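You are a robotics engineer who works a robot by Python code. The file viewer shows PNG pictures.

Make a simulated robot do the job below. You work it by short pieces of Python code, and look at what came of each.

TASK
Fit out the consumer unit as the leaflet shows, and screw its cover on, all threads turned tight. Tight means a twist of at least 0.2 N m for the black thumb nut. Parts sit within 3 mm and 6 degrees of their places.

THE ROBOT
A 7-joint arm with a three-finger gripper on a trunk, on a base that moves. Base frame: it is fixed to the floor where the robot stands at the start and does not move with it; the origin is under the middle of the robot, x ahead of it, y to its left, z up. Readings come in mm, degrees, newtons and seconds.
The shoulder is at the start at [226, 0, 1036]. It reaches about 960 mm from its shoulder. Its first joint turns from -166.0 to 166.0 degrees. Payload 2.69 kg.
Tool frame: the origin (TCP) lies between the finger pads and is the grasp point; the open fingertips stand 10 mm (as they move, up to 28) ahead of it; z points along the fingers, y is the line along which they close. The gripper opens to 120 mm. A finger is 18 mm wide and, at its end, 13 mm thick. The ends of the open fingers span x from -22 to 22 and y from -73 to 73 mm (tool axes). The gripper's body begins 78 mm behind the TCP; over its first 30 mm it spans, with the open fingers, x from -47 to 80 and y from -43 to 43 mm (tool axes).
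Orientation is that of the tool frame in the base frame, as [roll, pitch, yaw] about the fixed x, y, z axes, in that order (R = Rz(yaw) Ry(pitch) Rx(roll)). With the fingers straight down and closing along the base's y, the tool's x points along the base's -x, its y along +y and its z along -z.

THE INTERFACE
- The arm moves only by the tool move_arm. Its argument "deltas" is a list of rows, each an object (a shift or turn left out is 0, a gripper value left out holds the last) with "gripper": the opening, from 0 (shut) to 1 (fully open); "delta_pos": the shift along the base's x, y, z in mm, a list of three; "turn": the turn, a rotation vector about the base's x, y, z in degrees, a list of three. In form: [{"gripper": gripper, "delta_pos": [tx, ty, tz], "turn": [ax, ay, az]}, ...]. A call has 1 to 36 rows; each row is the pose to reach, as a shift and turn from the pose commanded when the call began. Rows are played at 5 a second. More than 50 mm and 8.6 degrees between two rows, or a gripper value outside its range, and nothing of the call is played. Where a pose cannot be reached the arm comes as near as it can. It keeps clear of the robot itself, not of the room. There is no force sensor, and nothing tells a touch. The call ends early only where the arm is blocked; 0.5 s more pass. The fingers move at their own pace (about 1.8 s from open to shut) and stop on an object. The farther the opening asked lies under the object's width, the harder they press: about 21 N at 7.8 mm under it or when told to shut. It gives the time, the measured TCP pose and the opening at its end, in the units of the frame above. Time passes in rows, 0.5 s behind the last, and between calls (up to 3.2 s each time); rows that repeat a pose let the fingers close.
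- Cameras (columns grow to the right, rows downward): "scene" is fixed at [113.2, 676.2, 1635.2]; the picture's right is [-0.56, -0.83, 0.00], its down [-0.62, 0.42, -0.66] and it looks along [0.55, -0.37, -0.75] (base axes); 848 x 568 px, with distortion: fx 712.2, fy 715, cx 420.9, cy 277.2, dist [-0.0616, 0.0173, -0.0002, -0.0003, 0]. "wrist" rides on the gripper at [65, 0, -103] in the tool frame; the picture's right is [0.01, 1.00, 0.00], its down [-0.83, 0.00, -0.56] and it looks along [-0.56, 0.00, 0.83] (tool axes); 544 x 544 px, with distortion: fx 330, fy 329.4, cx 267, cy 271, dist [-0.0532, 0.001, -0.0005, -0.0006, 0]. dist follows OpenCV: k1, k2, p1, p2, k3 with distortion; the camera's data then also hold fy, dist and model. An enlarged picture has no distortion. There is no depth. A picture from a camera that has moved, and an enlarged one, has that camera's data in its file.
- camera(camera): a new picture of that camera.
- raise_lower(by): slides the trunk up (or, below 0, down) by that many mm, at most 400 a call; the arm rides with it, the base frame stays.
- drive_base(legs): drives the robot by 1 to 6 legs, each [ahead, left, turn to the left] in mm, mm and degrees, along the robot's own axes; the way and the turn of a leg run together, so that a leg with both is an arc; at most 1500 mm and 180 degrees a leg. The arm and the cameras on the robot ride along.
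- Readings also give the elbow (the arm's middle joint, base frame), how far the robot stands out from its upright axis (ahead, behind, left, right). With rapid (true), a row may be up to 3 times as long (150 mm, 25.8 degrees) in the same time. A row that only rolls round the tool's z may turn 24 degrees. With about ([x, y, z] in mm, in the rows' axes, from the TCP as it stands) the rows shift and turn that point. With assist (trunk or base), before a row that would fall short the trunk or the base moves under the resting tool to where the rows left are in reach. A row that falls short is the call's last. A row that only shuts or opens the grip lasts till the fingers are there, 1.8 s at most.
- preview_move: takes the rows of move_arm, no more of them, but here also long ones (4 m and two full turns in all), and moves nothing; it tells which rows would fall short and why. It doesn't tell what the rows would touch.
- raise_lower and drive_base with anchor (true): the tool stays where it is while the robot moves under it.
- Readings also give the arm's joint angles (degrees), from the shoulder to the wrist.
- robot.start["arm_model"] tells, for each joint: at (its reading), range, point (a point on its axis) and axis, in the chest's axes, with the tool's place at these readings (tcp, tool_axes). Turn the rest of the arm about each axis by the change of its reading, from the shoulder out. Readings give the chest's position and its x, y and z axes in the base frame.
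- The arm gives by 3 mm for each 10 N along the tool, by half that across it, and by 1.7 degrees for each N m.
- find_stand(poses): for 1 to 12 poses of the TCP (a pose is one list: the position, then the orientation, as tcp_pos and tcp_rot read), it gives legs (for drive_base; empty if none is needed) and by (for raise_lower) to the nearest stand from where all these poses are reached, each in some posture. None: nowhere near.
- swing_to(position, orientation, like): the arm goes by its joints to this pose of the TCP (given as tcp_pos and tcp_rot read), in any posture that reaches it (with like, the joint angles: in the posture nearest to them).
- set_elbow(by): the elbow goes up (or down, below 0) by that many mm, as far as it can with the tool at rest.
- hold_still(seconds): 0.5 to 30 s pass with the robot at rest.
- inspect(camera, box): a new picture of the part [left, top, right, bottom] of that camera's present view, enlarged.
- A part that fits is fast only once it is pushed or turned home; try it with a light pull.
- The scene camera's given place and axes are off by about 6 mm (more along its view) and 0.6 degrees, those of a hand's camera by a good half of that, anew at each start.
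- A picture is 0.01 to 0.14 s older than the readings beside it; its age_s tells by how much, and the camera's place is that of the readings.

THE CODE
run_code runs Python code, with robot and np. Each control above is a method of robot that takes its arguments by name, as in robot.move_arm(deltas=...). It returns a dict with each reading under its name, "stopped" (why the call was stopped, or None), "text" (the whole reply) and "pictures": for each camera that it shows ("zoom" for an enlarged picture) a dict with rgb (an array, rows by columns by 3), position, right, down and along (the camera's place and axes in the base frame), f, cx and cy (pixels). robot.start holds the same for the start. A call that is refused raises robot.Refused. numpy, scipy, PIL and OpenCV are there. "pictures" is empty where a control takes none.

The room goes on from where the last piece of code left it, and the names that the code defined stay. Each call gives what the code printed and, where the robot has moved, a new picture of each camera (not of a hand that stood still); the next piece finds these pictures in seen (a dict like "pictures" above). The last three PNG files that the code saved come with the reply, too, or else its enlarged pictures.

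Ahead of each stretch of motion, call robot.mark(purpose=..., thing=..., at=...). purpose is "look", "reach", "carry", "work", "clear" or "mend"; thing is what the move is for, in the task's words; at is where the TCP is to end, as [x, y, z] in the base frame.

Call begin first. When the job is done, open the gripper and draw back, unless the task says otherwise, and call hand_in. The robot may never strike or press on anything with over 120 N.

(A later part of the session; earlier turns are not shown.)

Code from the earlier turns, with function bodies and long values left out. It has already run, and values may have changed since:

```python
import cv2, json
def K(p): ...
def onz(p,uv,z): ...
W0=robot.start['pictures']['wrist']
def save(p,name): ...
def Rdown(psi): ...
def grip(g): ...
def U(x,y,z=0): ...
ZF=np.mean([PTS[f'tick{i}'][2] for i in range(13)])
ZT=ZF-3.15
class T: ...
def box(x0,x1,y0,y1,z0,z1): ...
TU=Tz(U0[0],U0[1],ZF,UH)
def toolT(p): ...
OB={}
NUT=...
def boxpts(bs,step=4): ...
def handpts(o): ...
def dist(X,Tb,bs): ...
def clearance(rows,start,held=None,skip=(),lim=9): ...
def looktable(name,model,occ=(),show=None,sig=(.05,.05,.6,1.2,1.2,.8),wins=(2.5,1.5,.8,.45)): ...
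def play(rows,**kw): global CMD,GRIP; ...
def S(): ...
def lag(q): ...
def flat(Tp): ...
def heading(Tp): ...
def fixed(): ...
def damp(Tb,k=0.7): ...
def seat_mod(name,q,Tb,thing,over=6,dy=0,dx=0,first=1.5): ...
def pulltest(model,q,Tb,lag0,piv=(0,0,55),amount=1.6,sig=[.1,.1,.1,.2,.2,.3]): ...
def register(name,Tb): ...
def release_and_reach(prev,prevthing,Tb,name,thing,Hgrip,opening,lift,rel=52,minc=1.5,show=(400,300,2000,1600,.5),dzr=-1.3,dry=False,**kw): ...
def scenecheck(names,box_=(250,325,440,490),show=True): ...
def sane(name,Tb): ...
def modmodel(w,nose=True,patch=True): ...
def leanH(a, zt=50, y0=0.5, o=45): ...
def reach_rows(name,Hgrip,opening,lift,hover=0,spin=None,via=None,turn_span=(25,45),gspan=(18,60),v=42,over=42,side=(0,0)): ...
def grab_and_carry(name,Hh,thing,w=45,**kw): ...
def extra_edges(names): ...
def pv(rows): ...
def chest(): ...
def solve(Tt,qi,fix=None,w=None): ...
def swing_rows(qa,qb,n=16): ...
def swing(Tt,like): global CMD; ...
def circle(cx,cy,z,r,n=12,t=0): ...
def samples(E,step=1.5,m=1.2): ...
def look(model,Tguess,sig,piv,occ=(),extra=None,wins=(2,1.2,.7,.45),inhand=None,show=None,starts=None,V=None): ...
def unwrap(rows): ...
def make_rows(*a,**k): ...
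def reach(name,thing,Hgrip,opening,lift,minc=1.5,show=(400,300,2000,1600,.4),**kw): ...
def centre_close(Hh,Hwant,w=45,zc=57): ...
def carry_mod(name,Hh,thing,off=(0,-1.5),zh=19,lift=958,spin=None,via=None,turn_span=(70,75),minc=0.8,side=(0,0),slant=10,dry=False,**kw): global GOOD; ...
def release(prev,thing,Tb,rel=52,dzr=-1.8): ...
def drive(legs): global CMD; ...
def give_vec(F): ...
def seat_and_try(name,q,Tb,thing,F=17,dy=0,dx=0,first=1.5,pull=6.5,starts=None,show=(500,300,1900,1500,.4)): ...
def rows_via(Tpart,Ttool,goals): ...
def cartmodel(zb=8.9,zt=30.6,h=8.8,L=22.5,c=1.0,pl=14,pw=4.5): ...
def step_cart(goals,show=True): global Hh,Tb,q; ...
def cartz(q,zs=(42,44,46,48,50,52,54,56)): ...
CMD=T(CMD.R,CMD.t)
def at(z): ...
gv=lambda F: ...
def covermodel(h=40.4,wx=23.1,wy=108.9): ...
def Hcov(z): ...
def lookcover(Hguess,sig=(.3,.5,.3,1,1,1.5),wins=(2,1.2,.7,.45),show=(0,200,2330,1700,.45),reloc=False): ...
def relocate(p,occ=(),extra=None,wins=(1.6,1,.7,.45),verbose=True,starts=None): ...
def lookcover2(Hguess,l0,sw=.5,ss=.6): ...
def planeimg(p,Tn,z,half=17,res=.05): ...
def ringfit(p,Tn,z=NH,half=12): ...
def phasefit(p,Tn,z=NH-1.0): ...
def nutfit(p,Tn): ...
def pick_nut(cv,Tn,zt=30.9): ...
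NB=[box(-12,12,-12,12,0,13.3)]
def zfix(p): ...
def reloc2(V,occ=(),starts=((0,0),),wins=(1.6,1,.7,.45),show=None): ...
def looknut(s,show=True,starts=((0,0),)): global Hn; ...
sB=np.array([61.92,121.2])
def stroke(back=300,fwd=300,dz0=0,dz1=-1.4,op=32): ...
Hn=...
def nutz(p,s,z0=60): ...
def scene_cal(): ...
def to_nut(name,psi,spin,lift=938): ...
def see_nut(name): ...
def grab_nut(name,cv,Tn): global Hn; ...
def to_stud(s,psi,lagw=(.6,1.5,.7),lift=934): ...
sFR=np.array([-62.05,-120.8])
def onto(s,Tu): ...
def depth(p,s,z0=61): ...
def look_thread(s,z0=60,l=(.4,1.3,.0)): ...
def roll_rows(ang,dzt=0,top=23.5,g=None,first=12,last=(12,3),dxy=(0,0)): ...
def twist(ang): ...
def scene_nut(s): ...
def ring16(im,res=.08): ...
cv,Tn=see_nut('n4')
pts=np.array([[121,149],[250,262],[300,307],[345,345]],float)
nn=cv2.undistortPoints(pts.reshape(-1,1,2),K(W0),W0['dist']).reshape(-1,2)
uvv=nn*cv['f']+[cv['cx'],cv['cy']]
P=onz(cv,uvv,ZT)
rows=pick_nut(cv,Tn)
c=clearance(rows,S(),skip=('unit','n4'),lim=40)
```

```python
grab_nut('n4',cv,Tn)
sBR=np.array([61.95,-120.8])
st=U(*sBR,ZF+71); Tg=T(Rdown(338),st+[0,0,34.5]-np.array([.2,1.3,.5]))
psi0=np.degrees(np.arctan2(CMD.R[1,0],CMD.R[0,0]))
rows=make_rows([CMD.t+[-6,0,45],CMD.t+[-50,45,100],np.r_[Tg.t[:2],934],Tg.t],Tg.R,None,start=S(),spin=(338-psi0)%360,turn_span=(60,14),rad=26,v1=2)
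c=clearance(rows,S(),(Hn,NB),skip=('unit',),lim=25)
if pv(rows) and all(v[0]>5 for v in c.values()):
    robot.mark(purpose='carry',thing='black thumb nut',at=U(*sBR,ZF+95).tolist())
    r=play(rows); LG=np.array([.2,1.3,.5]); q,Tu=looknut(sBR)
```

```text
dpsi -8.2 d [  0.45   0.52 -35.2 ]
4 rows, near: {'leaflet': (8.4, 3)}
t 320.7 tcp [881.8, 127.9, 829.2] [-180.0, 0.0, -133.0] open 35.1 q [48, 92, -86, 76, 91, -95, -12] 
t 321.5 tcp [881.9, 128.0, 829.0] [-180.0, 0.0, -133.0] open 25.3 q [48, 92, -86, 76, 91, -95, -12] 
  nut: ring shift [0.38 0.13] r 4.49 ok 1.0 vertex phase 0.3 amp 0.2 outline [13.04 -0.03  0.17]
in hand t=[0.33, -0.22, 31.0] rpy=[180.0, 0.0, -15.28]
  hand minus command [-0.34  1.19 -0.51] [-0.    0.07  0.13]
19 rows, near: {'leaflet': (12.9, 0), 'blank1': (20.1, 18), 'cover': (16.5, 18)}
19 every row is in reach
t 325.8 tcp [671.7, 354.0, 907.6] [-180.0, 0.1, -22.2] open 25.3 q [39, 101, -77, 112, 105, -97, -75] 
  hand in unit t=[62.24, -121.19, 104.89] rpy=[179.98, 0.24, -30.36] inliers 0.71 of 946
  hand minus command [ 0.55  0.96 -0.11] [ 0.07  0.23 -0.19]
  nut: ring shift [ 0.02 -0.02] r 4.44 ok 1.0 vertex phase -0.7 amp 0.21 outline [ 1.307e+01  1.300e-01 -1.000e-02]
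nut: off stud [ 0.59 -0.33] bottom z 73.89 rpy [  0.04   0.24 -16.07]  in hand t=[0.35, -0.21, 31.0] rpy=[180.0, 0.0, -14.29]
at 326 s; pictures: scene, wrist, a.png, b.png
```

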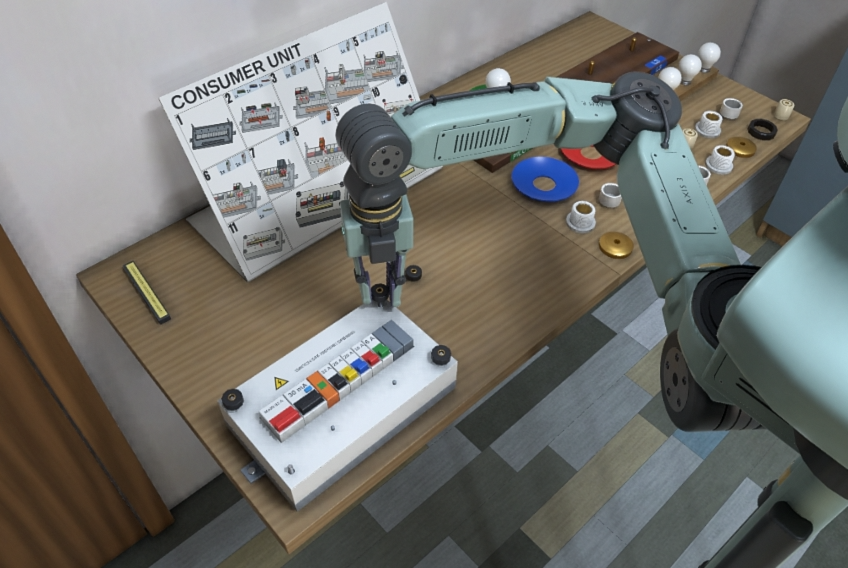

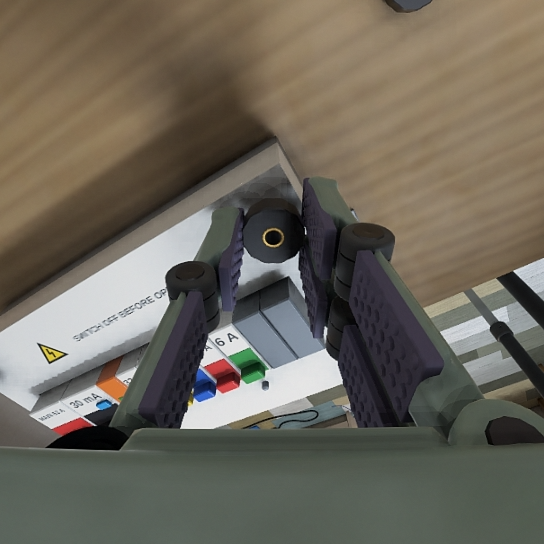

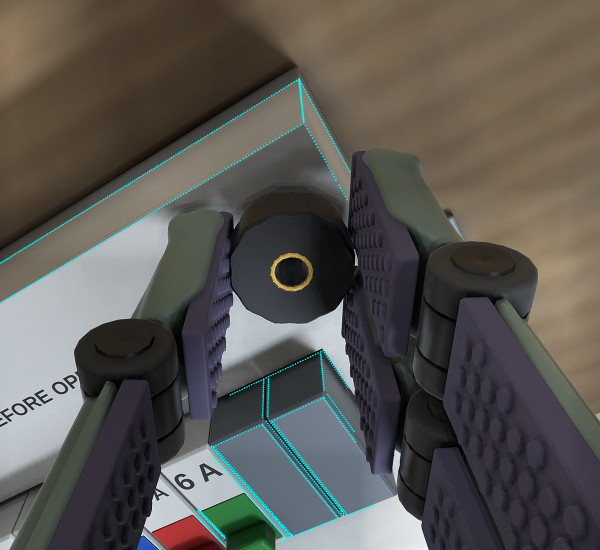

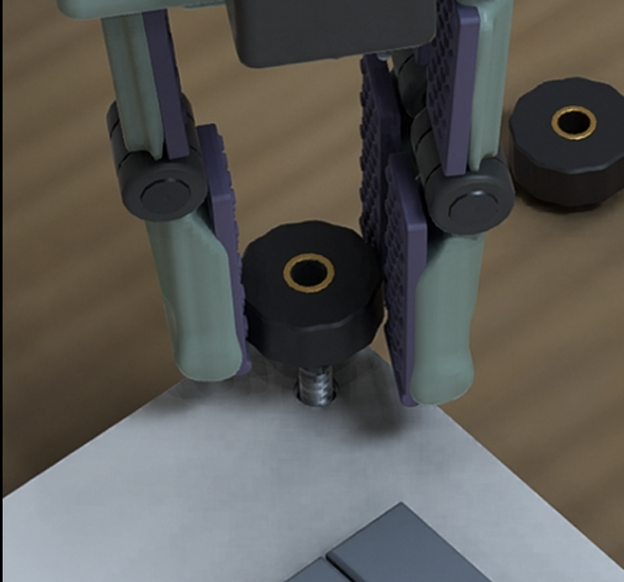

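```python
q,Tu=onto(sBR,Tu)
if 62<Tu.t[2]<64.2:
    robot.mark(purpose='work',thing='black thumb nut',at=U(*sBR,ZF+89).tolist())
    rows=roll_rows(-240,-1.3); c=clearance(rows,S(),None,skip=('unit','cover'),lim=12); TILES=[]
    if pv(rows): r=play(rows); q,zb,dep,rel=look_thread(sBR,63); print(ring16(TILES[-1]))
```

```text
t 326.8 tcp [669.2, 352.3, 902.4] [-179.9, 0.0, -22.4] open 25.3 q [39, 100, -78, 113, 104, -97, -75] 
  hand in unit t=[61.22, -121.31, 98.93] rpy=[-179.96, 0.22, -30.45] inliers 0.66 of 929
  hand minus command [0.12 0.48 0.32] [ 0.12  0.19 -0.27]
  nut: ring shift [-0.02  0.  ] r 4.45 ok 1.0 vertex phase -0.7 amp 0.21 outline [ 1.307e+01  1.500e-01 -1.000e-02]
nut: off stud [-0.43 -0.4 ] bottom z 67.93 rpy [  0.09   0.2  -16.1 ]  in hand t=[0.32, -0.22, 31.0] rpy=[180.0, 0.0, -14.34]
t 327.6 tcp [669.2, 354.4, 895.6] [-179.9, 0.3, -22.2] open 25.3 q [39, 100, -78, 113, 104, -96, -75] 
  hand in unit t=[60.99, -120.93, 92.99] rpy=[-179.72, 0.4, -30.46] inliers 0.69 of 895
  hand minus command [-0.16  0.82  0.51] [ 0.41  0.26 -0.28]
  nut: ring shift [-0.04 -0.01] r 4.44 ok 1.0 vertex phase -0.5 amp 0.21 outline [13.09  0.07 -0.  ]
nut: off stud [-0.71  0.13] bottom z 61.99 rpy [  0.37   0.32 -15.96]  in hand t=[0.29, -0.21, 31.0] rpy=[180.0, 0.0, -14.5]
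at 328 s; pictures: scene, wrist, a.png, b.png
```

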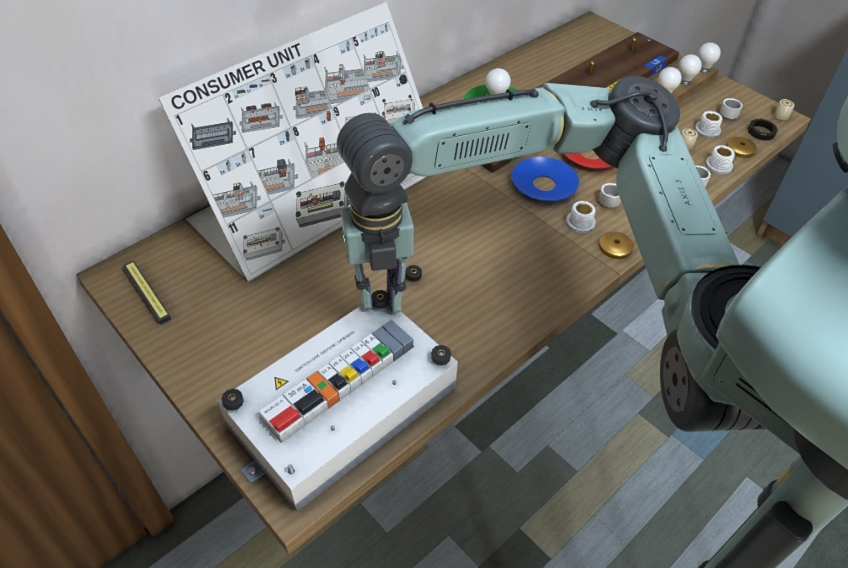

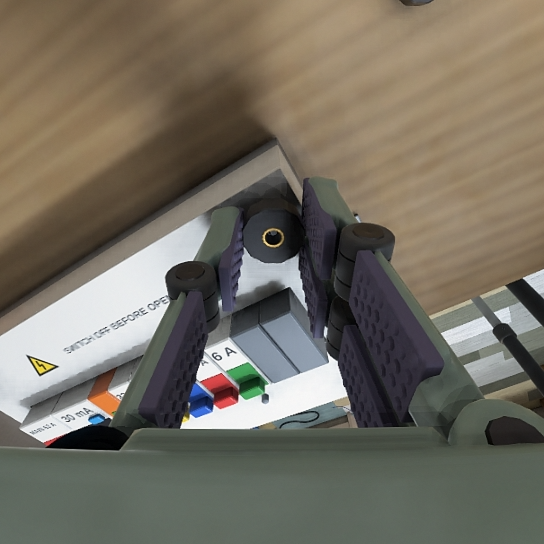

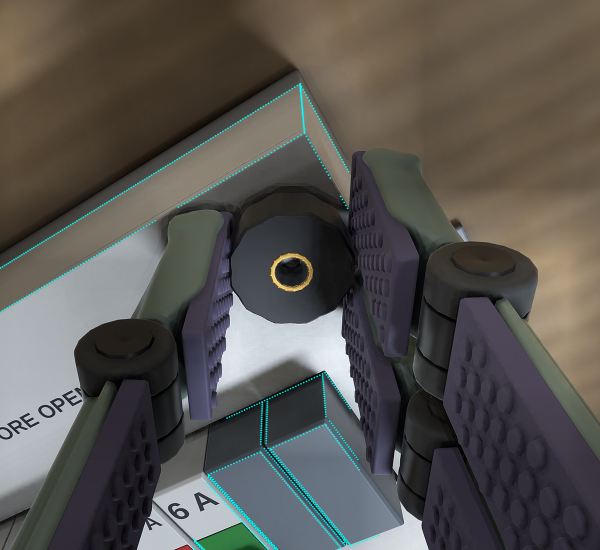

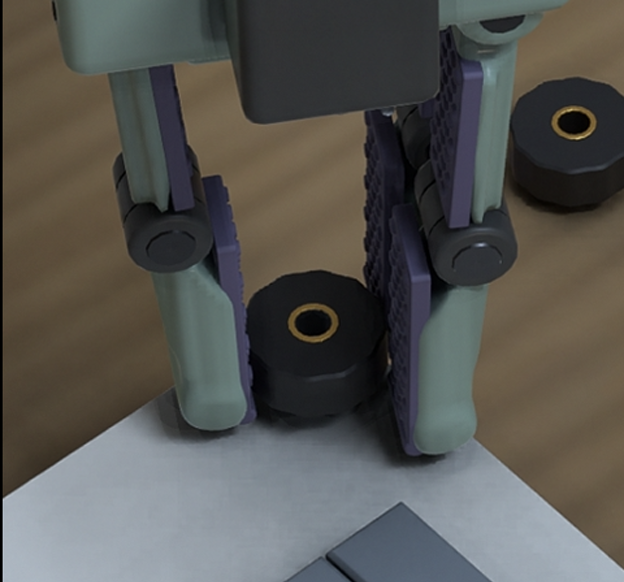

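```python
print(nutz(q,sBR,63))
robot.mark(purpose='work',thing='black thumb nut',at=U(*sBR,ZF+89).tolist())
rows=roll_rows(-240,-1.4); c=clearance(rows,S(),None,skip=('unit','cover'),lim=12); TILES=[]
if pv(rows): r=play(rows); q,zb,dep,rel=look_thread(sBR,63); print(ring16(TILES[-1]))
```

```text
(np.float64(63.09), array([-0.14, -0.26]), np.float64(4.41), np.float64(1.0))
13 rows, near: {'blank1': (7.5, 5), 'blank2': (11.1, 7)}
13 every row is in reach
t 330.6 tcp [670.0, 351.4, 896.1] [179.9, 0.3, 98.4] open 25.3 q [40, 109, -84, 113, 110, -88, 162] 
  hand in unit t=[61.68, -121.99, 92.53] rpy=[179.82, 0.21, 90.32] inliers 0.61 of 629
  hand minus command [ 0.67 -0.13  1.45] [-0.19 -0.21  0.5 ]
  nut bottom z 63.36 side [-0.43 -0.02] ring 4.37 1.0 | vertex phase in unit -14.9 amp 0.21 | flats vs fingers -0.2 open 25.3 in hand [ 1.28 -0.25 29.17] [10.0, -340.0]
  stud tip 5.14 mm under the ring (side -0.32, score 0.20)
(np.float64(7.8), array([0.003, 0.001, 0.046, 0.003, 0.   ]))
at 331 s; pictures: scene, wrist, a.png
```

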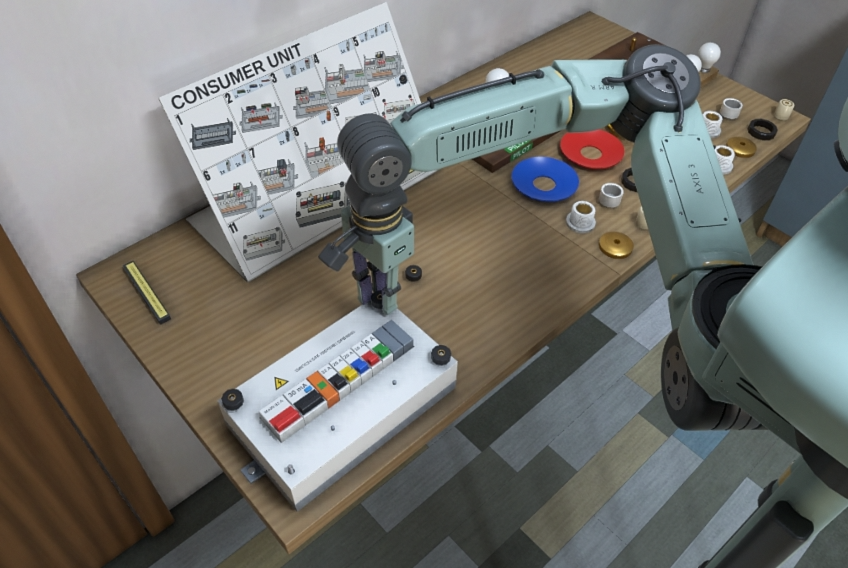

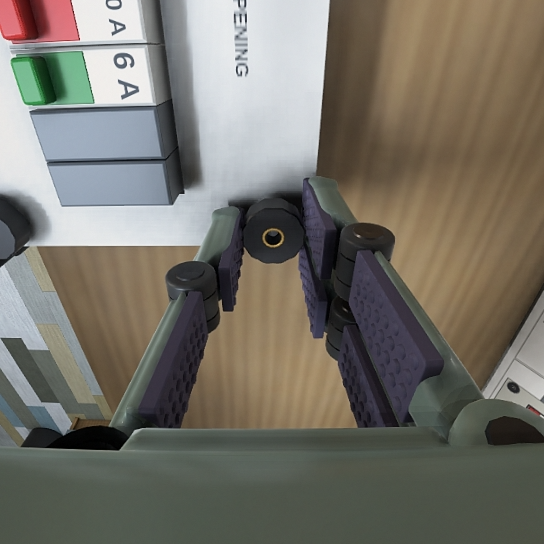

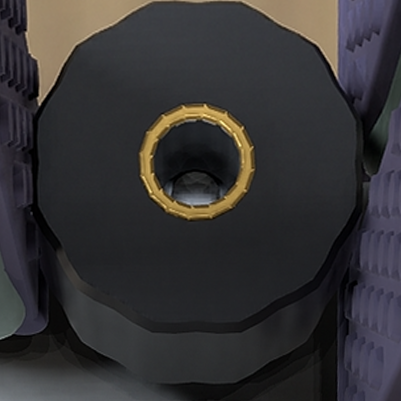

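```python
def stroke(back=300,fwd=300,dz0=0,dz1=-1.4,op=32,dxy=(0,0)):
    rows=[dict(gripper=op/120)]
    rb=roll_rows(back,dz0,g=op,first=14,last=8,dxy=dxy); rows+=rb
    rows.append(dict(rb[-1],gripper=0))
    ax=-CMD.R[:,2]
    for r_ in roll_rows(-fwd,dz1,g=0):
        a=np.dot(r_['turn'],ax)+back
        rows.append(dict(delta_pos=[round(dxy[0],2),round(dxy[1],2),round(dz0+r_['delta_pos'][2],2)],turn=(ax*a).round(3).tolist(),gripper=0))
    return rows
for i in range(3):
    rows=stroke(330,330,(0,.3,.6)[i],-0.92,dxy=((0,.5),(0,0),(0,0))[i])
    if i==0: clearance(rows,S(),None,skip=('unit','cover'),lim=12)
    if not pv(rows): break
    r=play(rows); d0=dep; q,zb,dep,rel=look_thread(sBR,zb-.9); print(ring16(TILES[-1]))
    if r['stopped'] or dep<2.3 or d0-dep<.5: break
```

```text
34 rows, near: {'blank1': (4.8, 10), 'blank2': (9.4, 8)}
34 every row is in reach
t 338.8 tcp [670.2, 353.2, 891.5] [179.8, 0.1, 98.1] open 24.8 q [41, 112, -87, 114, 112, -84, 161] 
  hand in unit t=[61.47, -120.71, 89.8] rpy=[179.78, -0.02, 90.03] inliers 0.61 of 622
  hand minus command [ 0.28  0.61 -0.36] [ 0.05 -0.22  0.2 ]
  nut bottom z 62.42 side [-0.4  -0.02] ring 4.37 1.0 | vertex phase in unit 14.8 amp 0.21 | flats vs fingers -0.2 open 24.8 in hand [-0.12 -0.03 27.38] [10.0, -340.0]
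  stud tip 3.99 mm under the ring (side 0.08, score 0.26)
(np.float64(-7.4), array([0.002, 0.002, 0.044, 0.003, 0.002]))
34 every row is in reach
t 347.1 tcp [670.9, 354.4, 891.4] [-179.9, 0.1, 97.8] open 24.8 q [40, 110, -86, 114, 110, -86, 162] 
  hand in unit t=[61.66, -120.37, 89.12] rpy=[-179.95, -0.01, 89.59] inliers 0.59 of 621
  hand minus command [ 0.42  0.97 -0.42] [-0.    0.05 -0.23]
  nut bottom z 61.31 side [-0.32 -0.01] ring 4.37 1.0 | vertex phase in unit 14.4 amp 0.21 | flats vs fingers -0.2 open 24.8 in hand [-4.400e-01 -1.000e-02  2.781e+01] [10.0, -340.0]
  stud tip 3.03 mm under the ring (side -0.08, score 0.28)
(np.float64(-0.2), array([0.001, 0.001, 0.046, 0.004, 0.002]))
34 every row is in reach
t 355.2 tcp [670.8, 354.0, 890.9] [-179.9, 0.0, 97.8] open 24.4 q [40, 110, -85, 114, 110, -86, 162] 
  hand in unit t=[61.26, -121.21, 88.7] rpy=[-179.92, -0.02, 90.05] inliers 0.59 of 620
  hand minus command [ 0.15  0.08 -0.53] [0.01 0.08 0.23]
  nut bottom z 61.16 side [-0.68 -0.03] ring 4.35 1.0 | vertex phase in unit 15.0 amp 0.21 | flats vs fingers -0.1 open 24.4 in hand [ 0.37  0.04 27.54] [10.0, -340.0]
  stud tip 2.08 mm under the ring (side 0.00, score 0.30)
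(np.float64(7.8), array([0.002, 0.002, 0.045, 0.004, 0.001]))
at 355 s; pictures: scene, wrist, a.png
```

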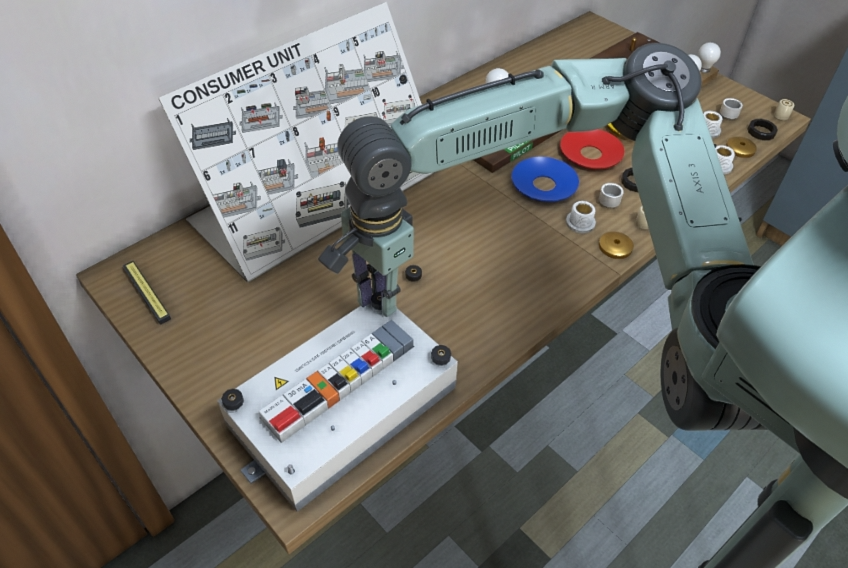

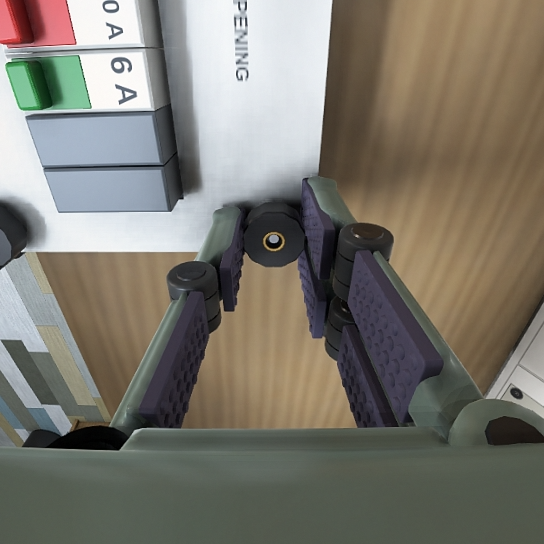

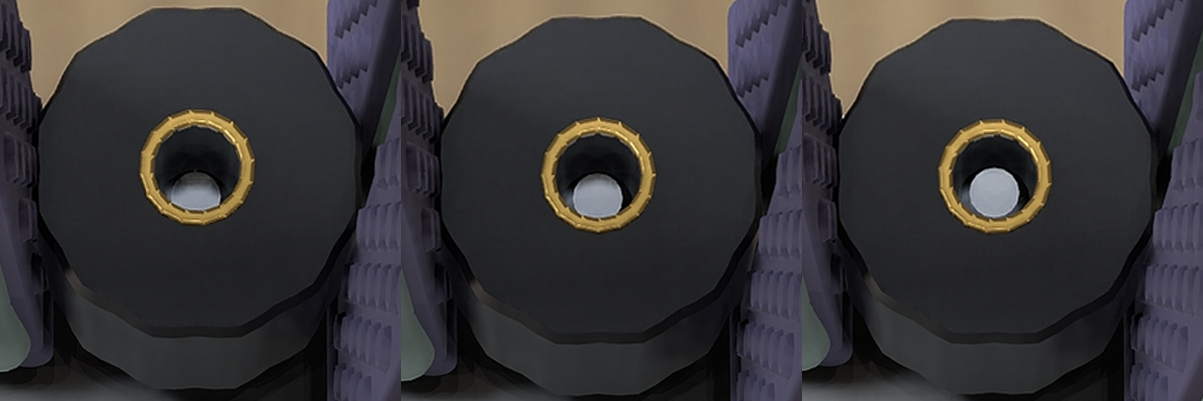

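```python
rows=stroke(330,336,1.0,-0.6); print(len(rows))
if pv(rows): r=play(rows); q,zb,dep,rel=look_thread(sBR,59.5); print(ring16(TILES[-1]))
```

```text
35
35 every row is in reach
t 363.6 tcp [670.6, 354.3, 891.7] [-180.0, 0.3, 92.3] open 25.3 q [40, 110, -86, 114, 110, -86, 168] 
  hand in unit t=[61.17, -120.84, 89.51] rpy=[179.98, 0.28, 84.59] inliers 0.58 of 725
  hand minus command [-0.    0.43 -0.11] [-0.28 -0.03  0.77]
  nut bottom z 60.64 side [-0.59  0.03] ring 4.34 1.0 | vertex phase in unit -6.3 amp 0.2 | flats vs fingers 14.2 open 25.3 in hand [ 0.23  0.17 28.87] [10.0, -340.0]
  stud tip 1.51 mm under the ring (side -0.08, score 0.30)
(np.float64(8.8), array([0.001, 0.003, 0.046, 0.001, 0.002]))
at 364 s; pictures: scene, wrist, a.png
```

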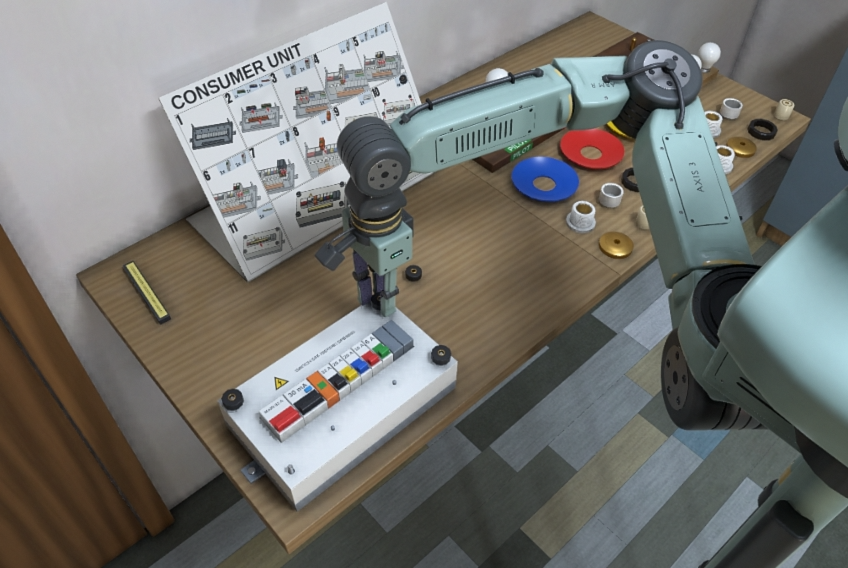

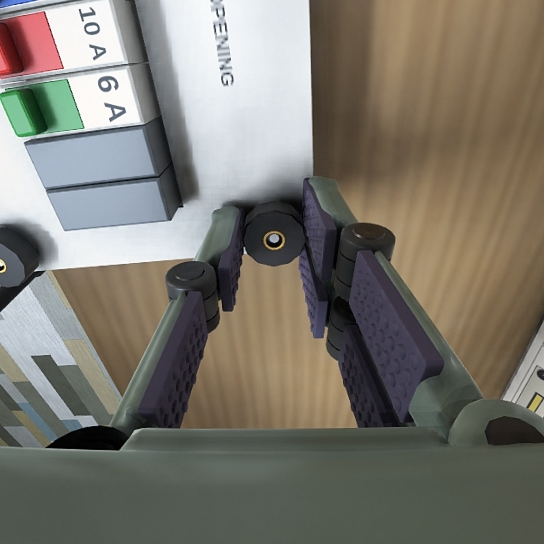

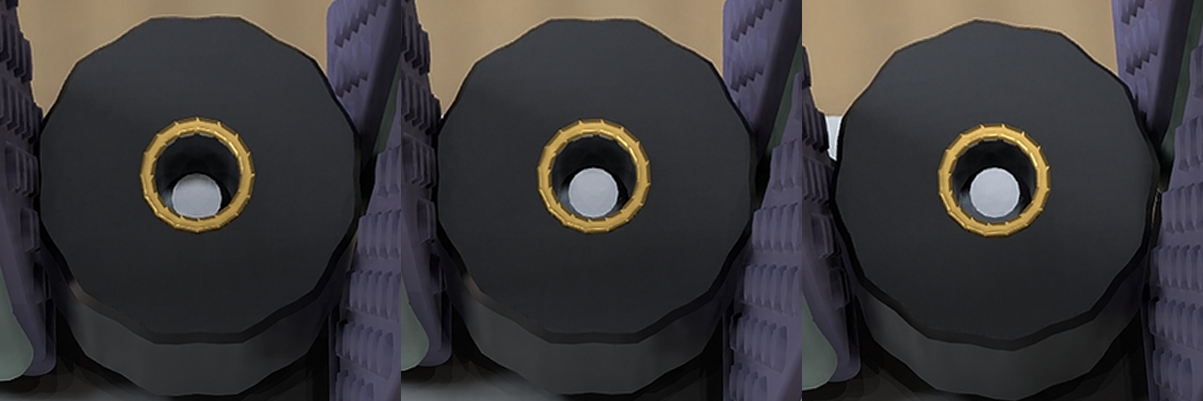

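```python
OB['nBR']=(TU*T(t=[62,-121,57.85]),[box(-13,13,-5.4,5.4,0,15),box(-5.4,5.4,-13,13,0,15),box(-9.3,9.3,-9.3,9.3,0,15)])
robot.mark(purpose='clear',thing='black thumb nut',at=(CMD.t+[0,0,50]).tolist())
r=grip(36)
rows,c=to_nut('n3',212,120,lift=925)
if pv(rows) and all(v[0]>6 or (k in('nBR','cover','blank1') and v[1]<2 and v[0]>1.5) for k,v in c.items()):
    robot.mark(purpose='reach',thing='black thumb nut',at=[NUT['n3'][0],NUT['n3'][1],ZT+31])
    r=play(rows); cv,Tn=see_nut('n3')
```

```text
t 364.1 tcp [670.5, 354.4, 891.7] [179.9, 0.3, 91.8] open 35.9 q [40, 111, -86, 114, 110, -86, 168] 
18 rows, near: {'blank1': (9.2, 0), 'cover': (8.3, 0), 'nBR': (3.8, 0)}
18 every row is in reach
t 368.1 tcp [734.4, 254.1, 864.1] [-180.0, 0.4, -147.9] open 43.4 q [50, 94, -80, 109, 97, -98, 34] 
  nut: ring shift [-0.08 -0.33] r 4.47 ok 1.0 vertex phase -7.7 amp 0.19 outline [13.15  0.09 -0.16]
t=[735.29, 253.9, 798.68] rpy=[0.0, 0.0, -7.74] 
in hand t=[0.01, -0.95, 66.21] rpy=[179.81, -0.27, -140.2]
  hand minus command [-0.92  0.3   0.21] [ 0.15 -0.29  0.06]
at 368 s; pictures: scene, wrist, a.png
```

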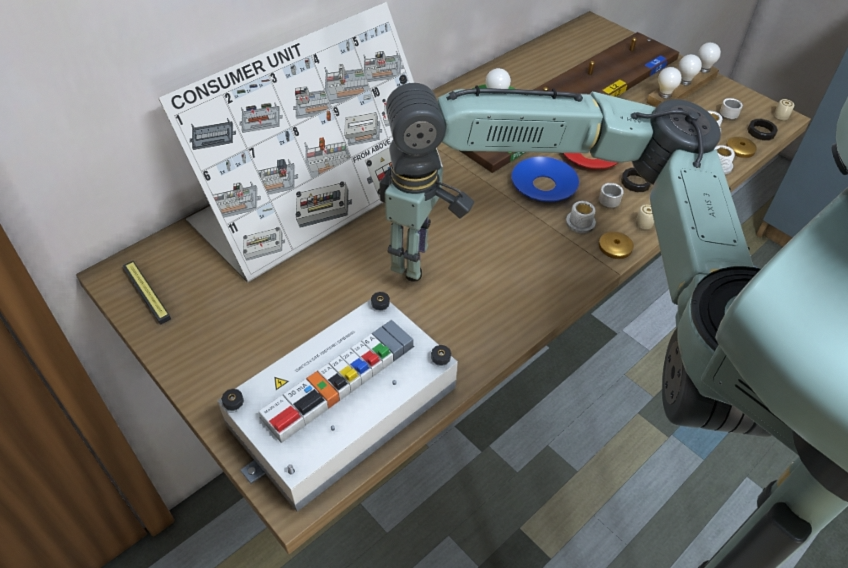

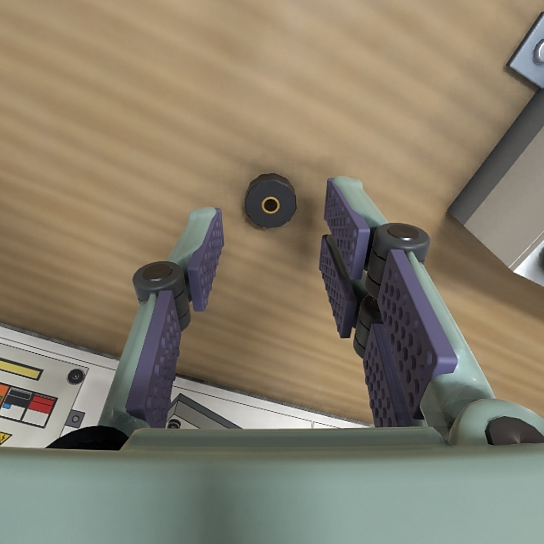

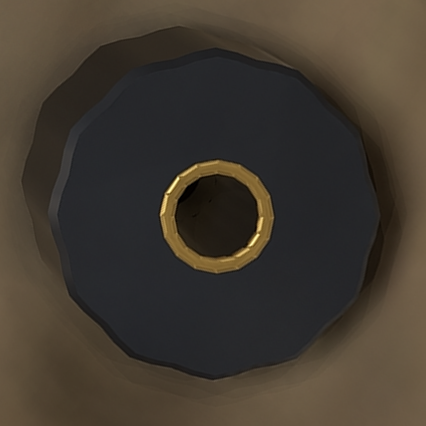

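```python
grab_nut('n3',cv,Tn)
sFL=np.array([-62.0,121.25])
rows,c=to_stud(sFL,367,lagw=(.3,1.4,.4),lift=942)
if pv(rows) and all(v[0]>5 for v in c.values()):
    robot.mark(purpose='carry',thing='black thumb nut',at=U(*sFL,ZF+95).tolist())
    r=play(rows); LG=np.array([.3,1.4,.4]); q,Tu=looknut(sFL)
```

```text
dpsi 5.2 d [  0.65  -0.4  -35.2 ]
4 rows, near: {}
t 369.2 tcp [736.4, 254.4, 829.7] [-179.9, 0.2, -142.9] open 35.0 q [50, 91, -83, 110, 93, -96, 29] 
t 370.0 tcp [736.3, 254.4, 829.7] [-179.9, 0.2, -142.9] open 25.0 q [50, 91, -83, 110, 93, -96, 29] 
  nut: ring shift [-0.46  0.15] r 4.49 ok 1.0 vertex phase 1.1 amp 0.2 outline [13.16 -0.18  0.04]
in hand t=[-0.48, -0.02, 31.0] rpy=[180.0, 0.0, -16.14]
  hand minus command [ 0.18  0.25 -0.08] [ 0.09 -0.26 -0.1 ]
22 rows, near: {}
22 every row is in reach
t 374.9 tcp [513.9, 574.5, 906.4] [-179.9, 0.4, 6.8] open 25.0 q [1, 101, -79, 105, 104, -97, -74] 
  hand in unit t=[-61.05, 120.58, 104.61] rpy=[-179.99, 0.47, -1.42] inliers 0.74 of 438
  hand minus command [ 1.34  0.87 -0.5 ] [-0.05  0.47 -0.24]
  nut: ring shift [-0.05 -0.01] r 4.48 ok 1.0 vertex phase 0.9 amp 0.21 outline [13.07  0.13 -0.02]
nut: off stud [ 0.17 -0.65] bottom z 73.61 rpy [ 0.14  0.45 14.47]  in hand t=[-0.53, 0.0, 31.0] rpy=[180.0, 0.0, -15.89]
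at 375 s; pictures: scene, wrist, a.png, b.png
```

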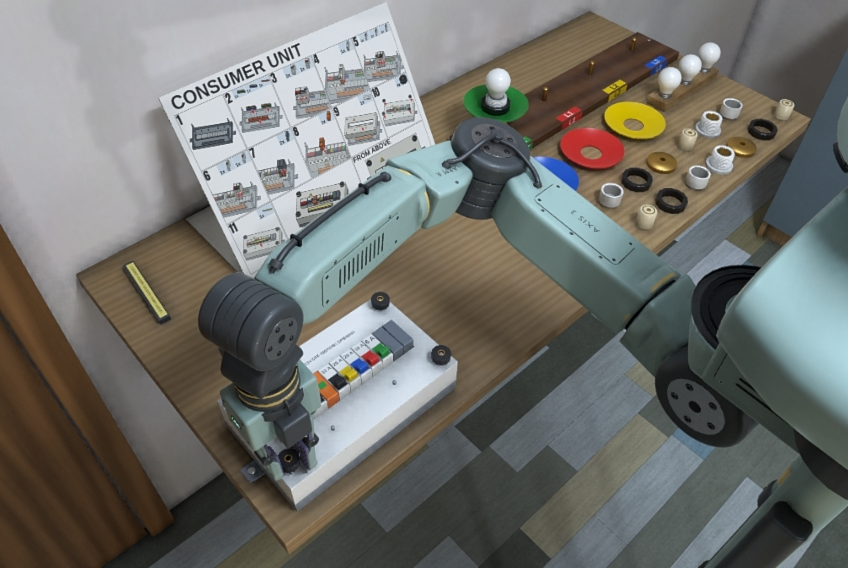

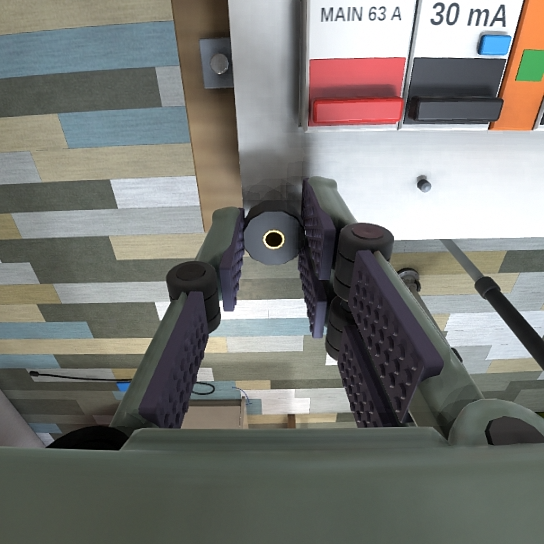

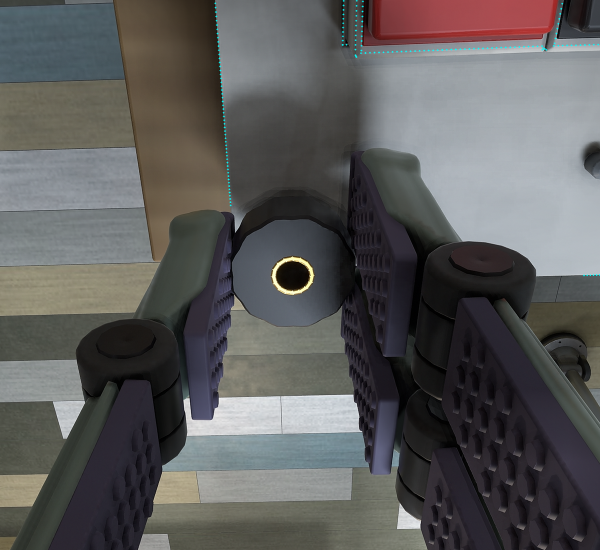

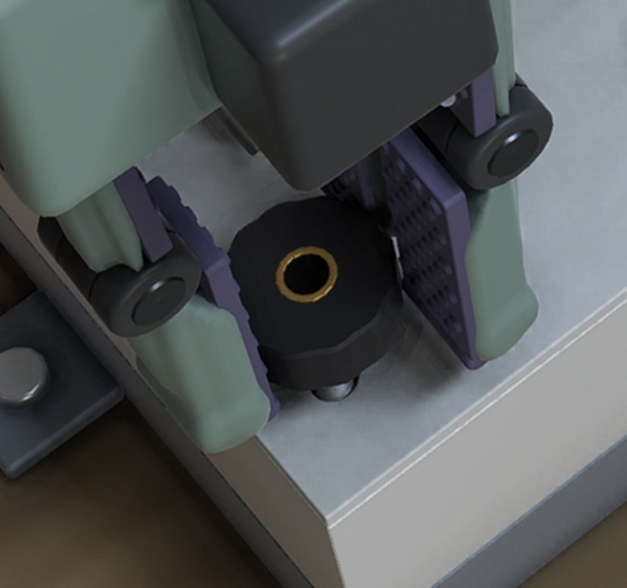

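```python
q,Tu=onto(sFL,Tu); zz=nutz(q,sFL,63); print(zz)
if 61.5<Tu.t[2]<64.2:
    robot.mark(purpose='work',thing='black thumb nut',at=U(*sFL,ZF+89).tolist())
    rows=roll_rows(-240,-1.4); c=clearance(rows,S(),None,skip=('unit','cover'),lim=12); TILES=[]
    if pv(rows) and all(v[0]>3 for v in c.values()): r=play(rows); q,zb,dep,rel=look_thread(sFL,63); print(ring16(TILES[-1]))
```

```text
t 376.0 tcp [512.4, 574.8, 901.8] [-179.9, 0.5, 6.7] open 25.0 q [1, 101, -80, 105, 103, -97, -74] 
  hand in unit t=[-63.17, 121.43, 99.37] rpy=[-179.9, 0.43, -1.48] inliers 0.69 of 369
  hand minus command [-0.65  0.85  0.38] [ 0.05  0.44 -0.3 ]
  nut: ring shift [-0.06 -0.01] r 4.5 ok 1.0 vertex phase 0.8 amp 0.21 outline [13.07  0.14 -0.02]
nut: off stud [-1.94  0.26] bottom z 68.38 rpy [ 0.21  0.38 14.35]  in hand t=[-0.54, -0.0, 31.0] rpy=[180.0, -0.0, -15.82]
t 376.8 tcp [513.4, 575.4, 896.1] [180.0, 0.3, 6.7] open 25.0 q [1, 100, -80, 106, 103, -97, -74] 
  hand in unit t=[-63.31, 121.25, 92.95] rpy=[-180.0, 0.32, -1.48] inliers 0.73 of 325
  hand minus command [-0.76  0.65  0.53] [-0.03  0.32 -0.3 ]
  nut: ring shift [-0.1  0. ] r 4.48 ok 1.0 vertex phase 0.8 amp 0.21 outline [13.07  0.09  0.  ]
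nut: off stud [-2.06  0.02] bottom z 61.95 rpy [ 0.09  0.31 14.36]  in hand t=[-0.58, 0.0, 31.0] rpy=[180.0, 0.0, -15.84]
(np.float64(65.59), array([-0.  ,  0.04]), np.float64(4.35), np.float64(1.0))
13 rows, near: {'main': (9.3, 12)}
13 every row is in reach
t 379.8 tcp [513.1, 575.2, 894.9] [-179.9, 0.2, 126.7] open 25.0 q [2, 110, -87, 106, 110, -88, 164] 
  hand in unit t=[-62.45, 121.36, 92.79] rpy=[179.94, 0.19, 118.84] inliers 0.71 of 684
  hand minus command [0.08 0.89 1.78] [-0.11 -0.16  0.02]
  nut bottom z 62.39 side [-0.28 -0.17] ring 4.48 1.0 | vertex phase in unit 14.5 amp 0.21 | flats vs fingers 0.6 open 25.0 in hand [-2.30e-01 -2.00e-02  3.04e+01] [10.0, -340.0]
  stud tip 4.81 mm under the ring (side 0.00, score 0.26)
(np.float64(7.6), array([0.001, 0.003, 0.034, 0.004, 0.004]))
at 380 s; pictures: scene, wrist, b.png, a.png
```

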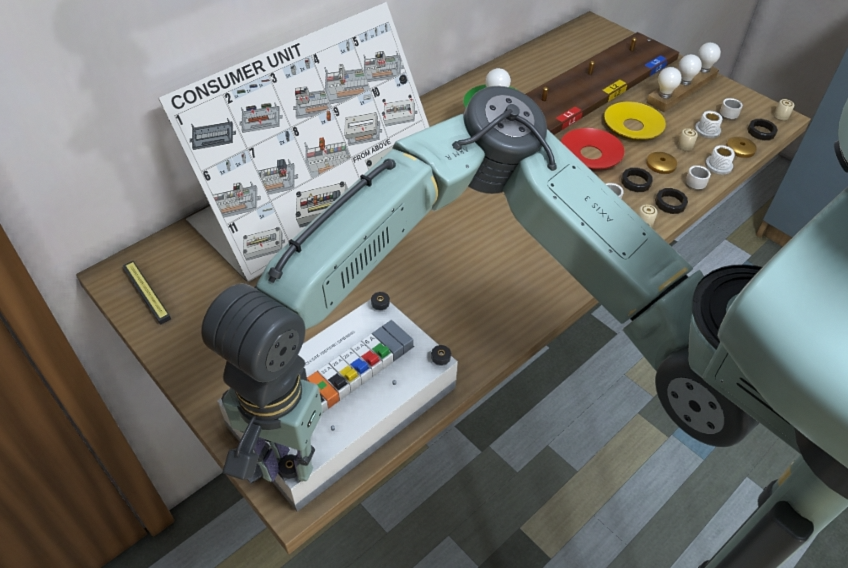

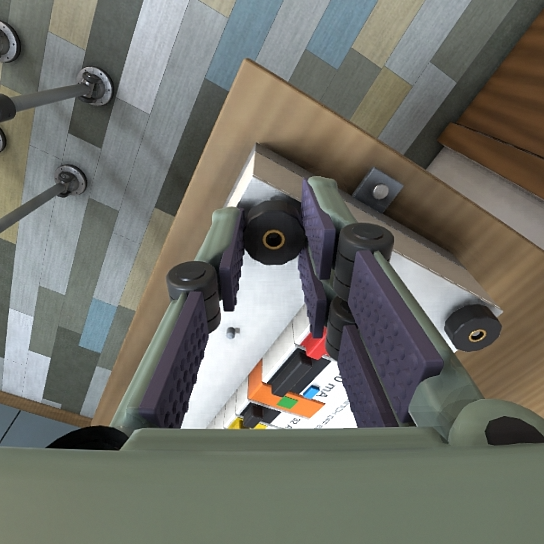

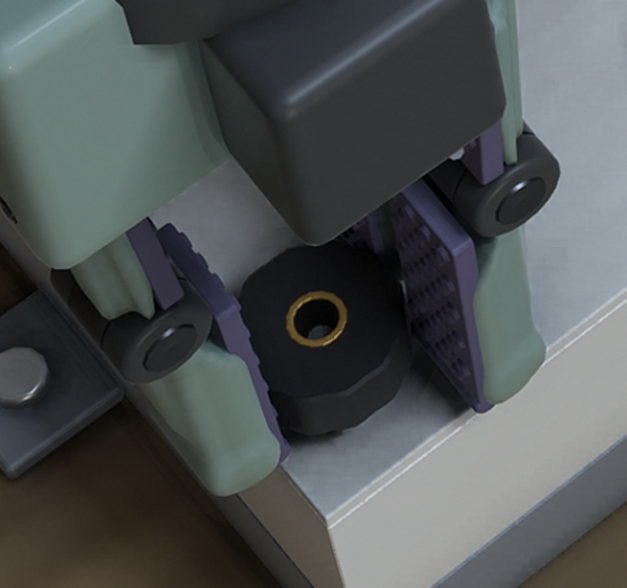

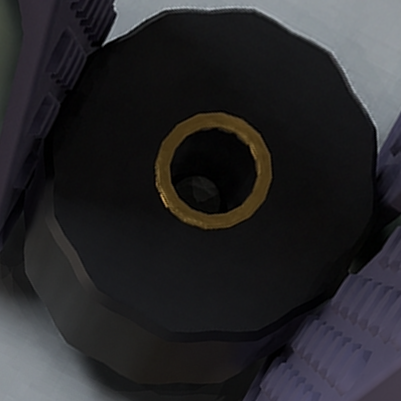

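```python
for i in range(3):
    rows=stroke(330,330,(0.1,.4,.6)[i],-0.92)
    if i==0:
        c=clearance(rows,S(),None,skip=('unit','cover'),lim=12); assert all(v[0]>3 for v in c.values())
    if not pv(rows): break
    r=play(rows); d0=dep; q,zb,dep,rel=look_thread(sFL,zb-.9,l=(.1,.9,0)); print(ring16(TILES[-1]))
    if r['stopped'] or dep<2.3 or d0-dep<.5: break
```

```text
34 rows, near: {'main': (5.9, 13)}
34 every row is in reach
t 388.0 tcp [511.9, 576.8, 892.3] [-179.8, -0.1, 126.8] open 25.3 q [2, 109, -87, 106, 110, -87, 164] 
  hand in unit t=[-62.55, 122.96, 90.32] rpy=[-179.81, -0.12, 119.31] inliers 0.62 of 626
  hand minus command [-0.25  2.45  0.13] [-0.02  0.23  0.49]
  nut bottom z 61.14 side [0.14 0.08] ring 4.49 1.0 | vertex phase in unit 14.6 amp 0.21 | flats vs fingers 0.3 open 25.3 in hand [-1.81 -0.09 29.18] [10.0, -340.0]
  stud tip 3.91 mm under the ring (side 0.00, score 0.27)
(np.float64(-7.0), array([0.002, 0.005, 0.034, 0.003, 0.002]))
34 every row is in reach
t 396.2 tcp [512.0, 574.9, 892.5] [-179.7, 0.1, 126.9] open 25.0 q [2, 110, -88, 106, 110, -87, 164] 
  hand in unit t=[-62.77, 122.29, 89.42] rpy=[-179.84, 0.03, 119.21] inliers 0.67 of 628
  hand minus command [-0.38  1.76 -0.25] [-0.12  0.11  0.39]
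  nut bottom z 60.28 side [-0.26 -0.16] ring 4.48 1.0 | vertex phase in unit 14.3 amp 0.22 | flats vs fingers 0.1 open 25.0 in hand [-1.28 -0.05 29.14] [10.0, -340.0]
  stud tip 2.89 mm under the ring (side 0.00, score 0.28)
(np.float64(0.0), array([0.002, 0.006, 0.032, 0.005, 0.002]))
34 every row is in reach
t 404.3 tcp [512.0, 574.7, 892.5] [-179.9, 0.1, 127.0] open 25.0 q [2, 110, -88, 106, 110, -87, 164] 
  hand in unit t=[-62.72, 122.17, 89.51] rpy=[-179.95, 0.1, 119.71] inliers 0.66 of 619
  hand minus command [-0.31  1.65  0.15] [-0.11 -0.02  0.89]
  nut bottom z 59.55 side [-0.19 -0.12] ring 4.48 1.0 | vertex phase in unit 14.3 amp 0.21 | flats vs fingers -0.4 open 25.0 in hand [-1.12 -0.03 29.96] [10.0, -340.0]
  stud tip 2.00 mm under the ring (side 0.00, score 0.30)
(np.float64(7.9), array([0.004, 0.005, 0.029, 0.002, 0.001]))
at 404 s; pictures: scene, wrist, a.png
```

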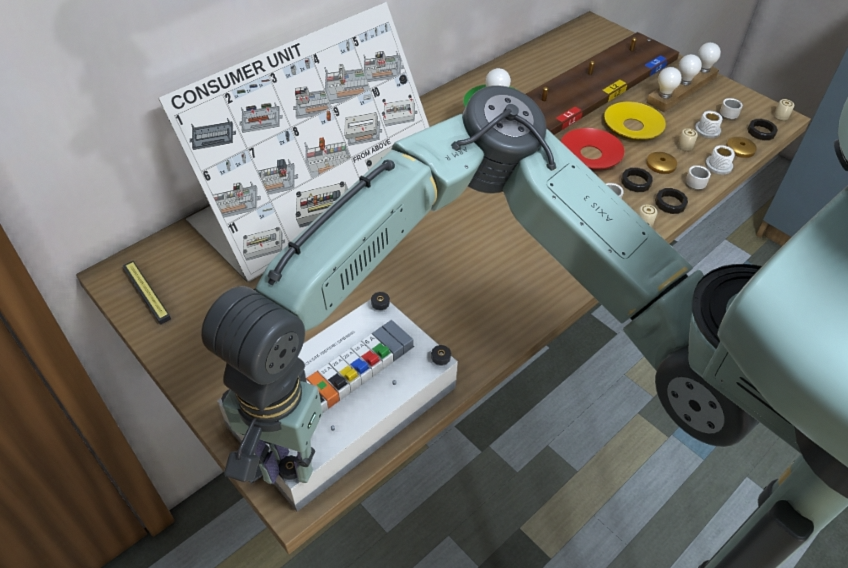

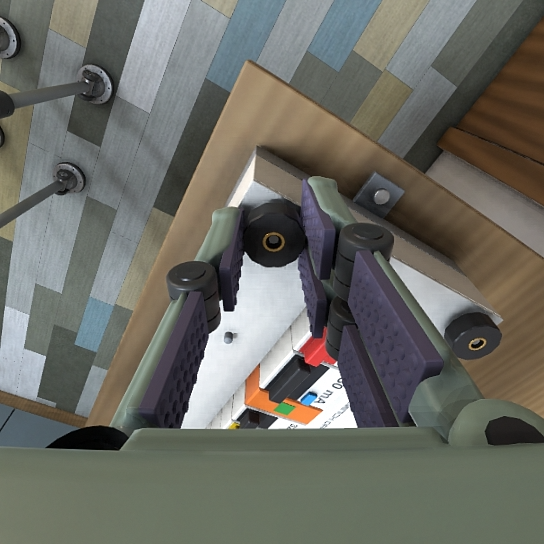

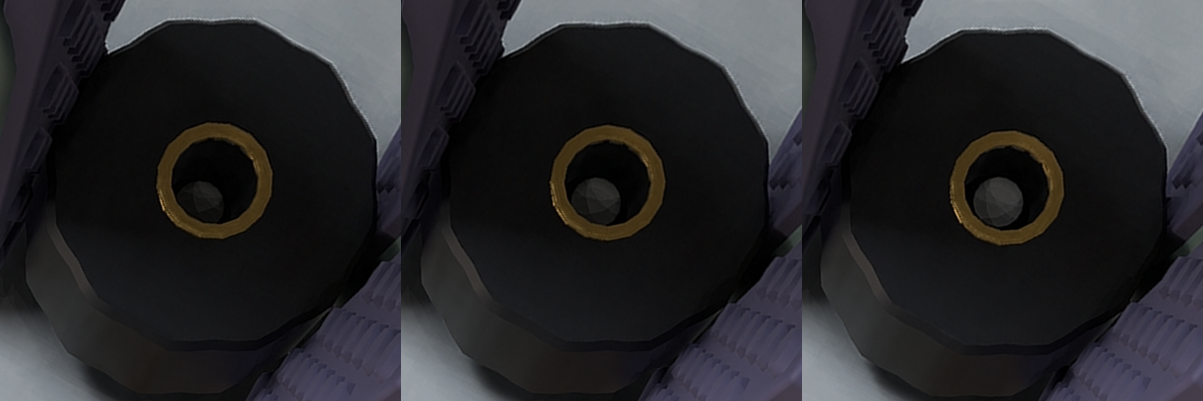

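```python
rows=stroke(330,325,.6,-0.6,dxy=(.3,-.3)); print(len(rows))
if pv(rows): r=play(rows); q,zb,dep,rel=look_thread(sFL,59.5,l=(.1,.9,0)); print(ring16(TILES[-1]))
```

```text
34
34 every row is in reach
t 412.5 tcp [511.1, 575.7, 891.5] [-179.8, 0.2, 132.3] open 25.0 q [2, 109, -88, 106, 109, -87, 159] 
  hand in unit t=[-62.34, 122.26, 88.72] rpy=[-179.77, 0.26, 124.85] inliers 0.59 of 510
  hand minus command [-0.24  2.1  -0.64] [-0.35 -0.01  1.03]
  nut bottom z 58.99 side [0.35 0.26] ring 4.47 1.0 | vertex phase in unit -5.7 amp 0.21 | flats vs fingers 4.4 open 25.0 in hand [-0.88  0.25 29.73] [20.0, -330.0]
  stud tip 1.43 mm under the ring (side -0.08, score 0.30)
(np.float64(2.5), array([0.004, 0.002, 0.029, 0.003, 0.001]))
at 412 s; pictures: scene, wrist, a.png
```

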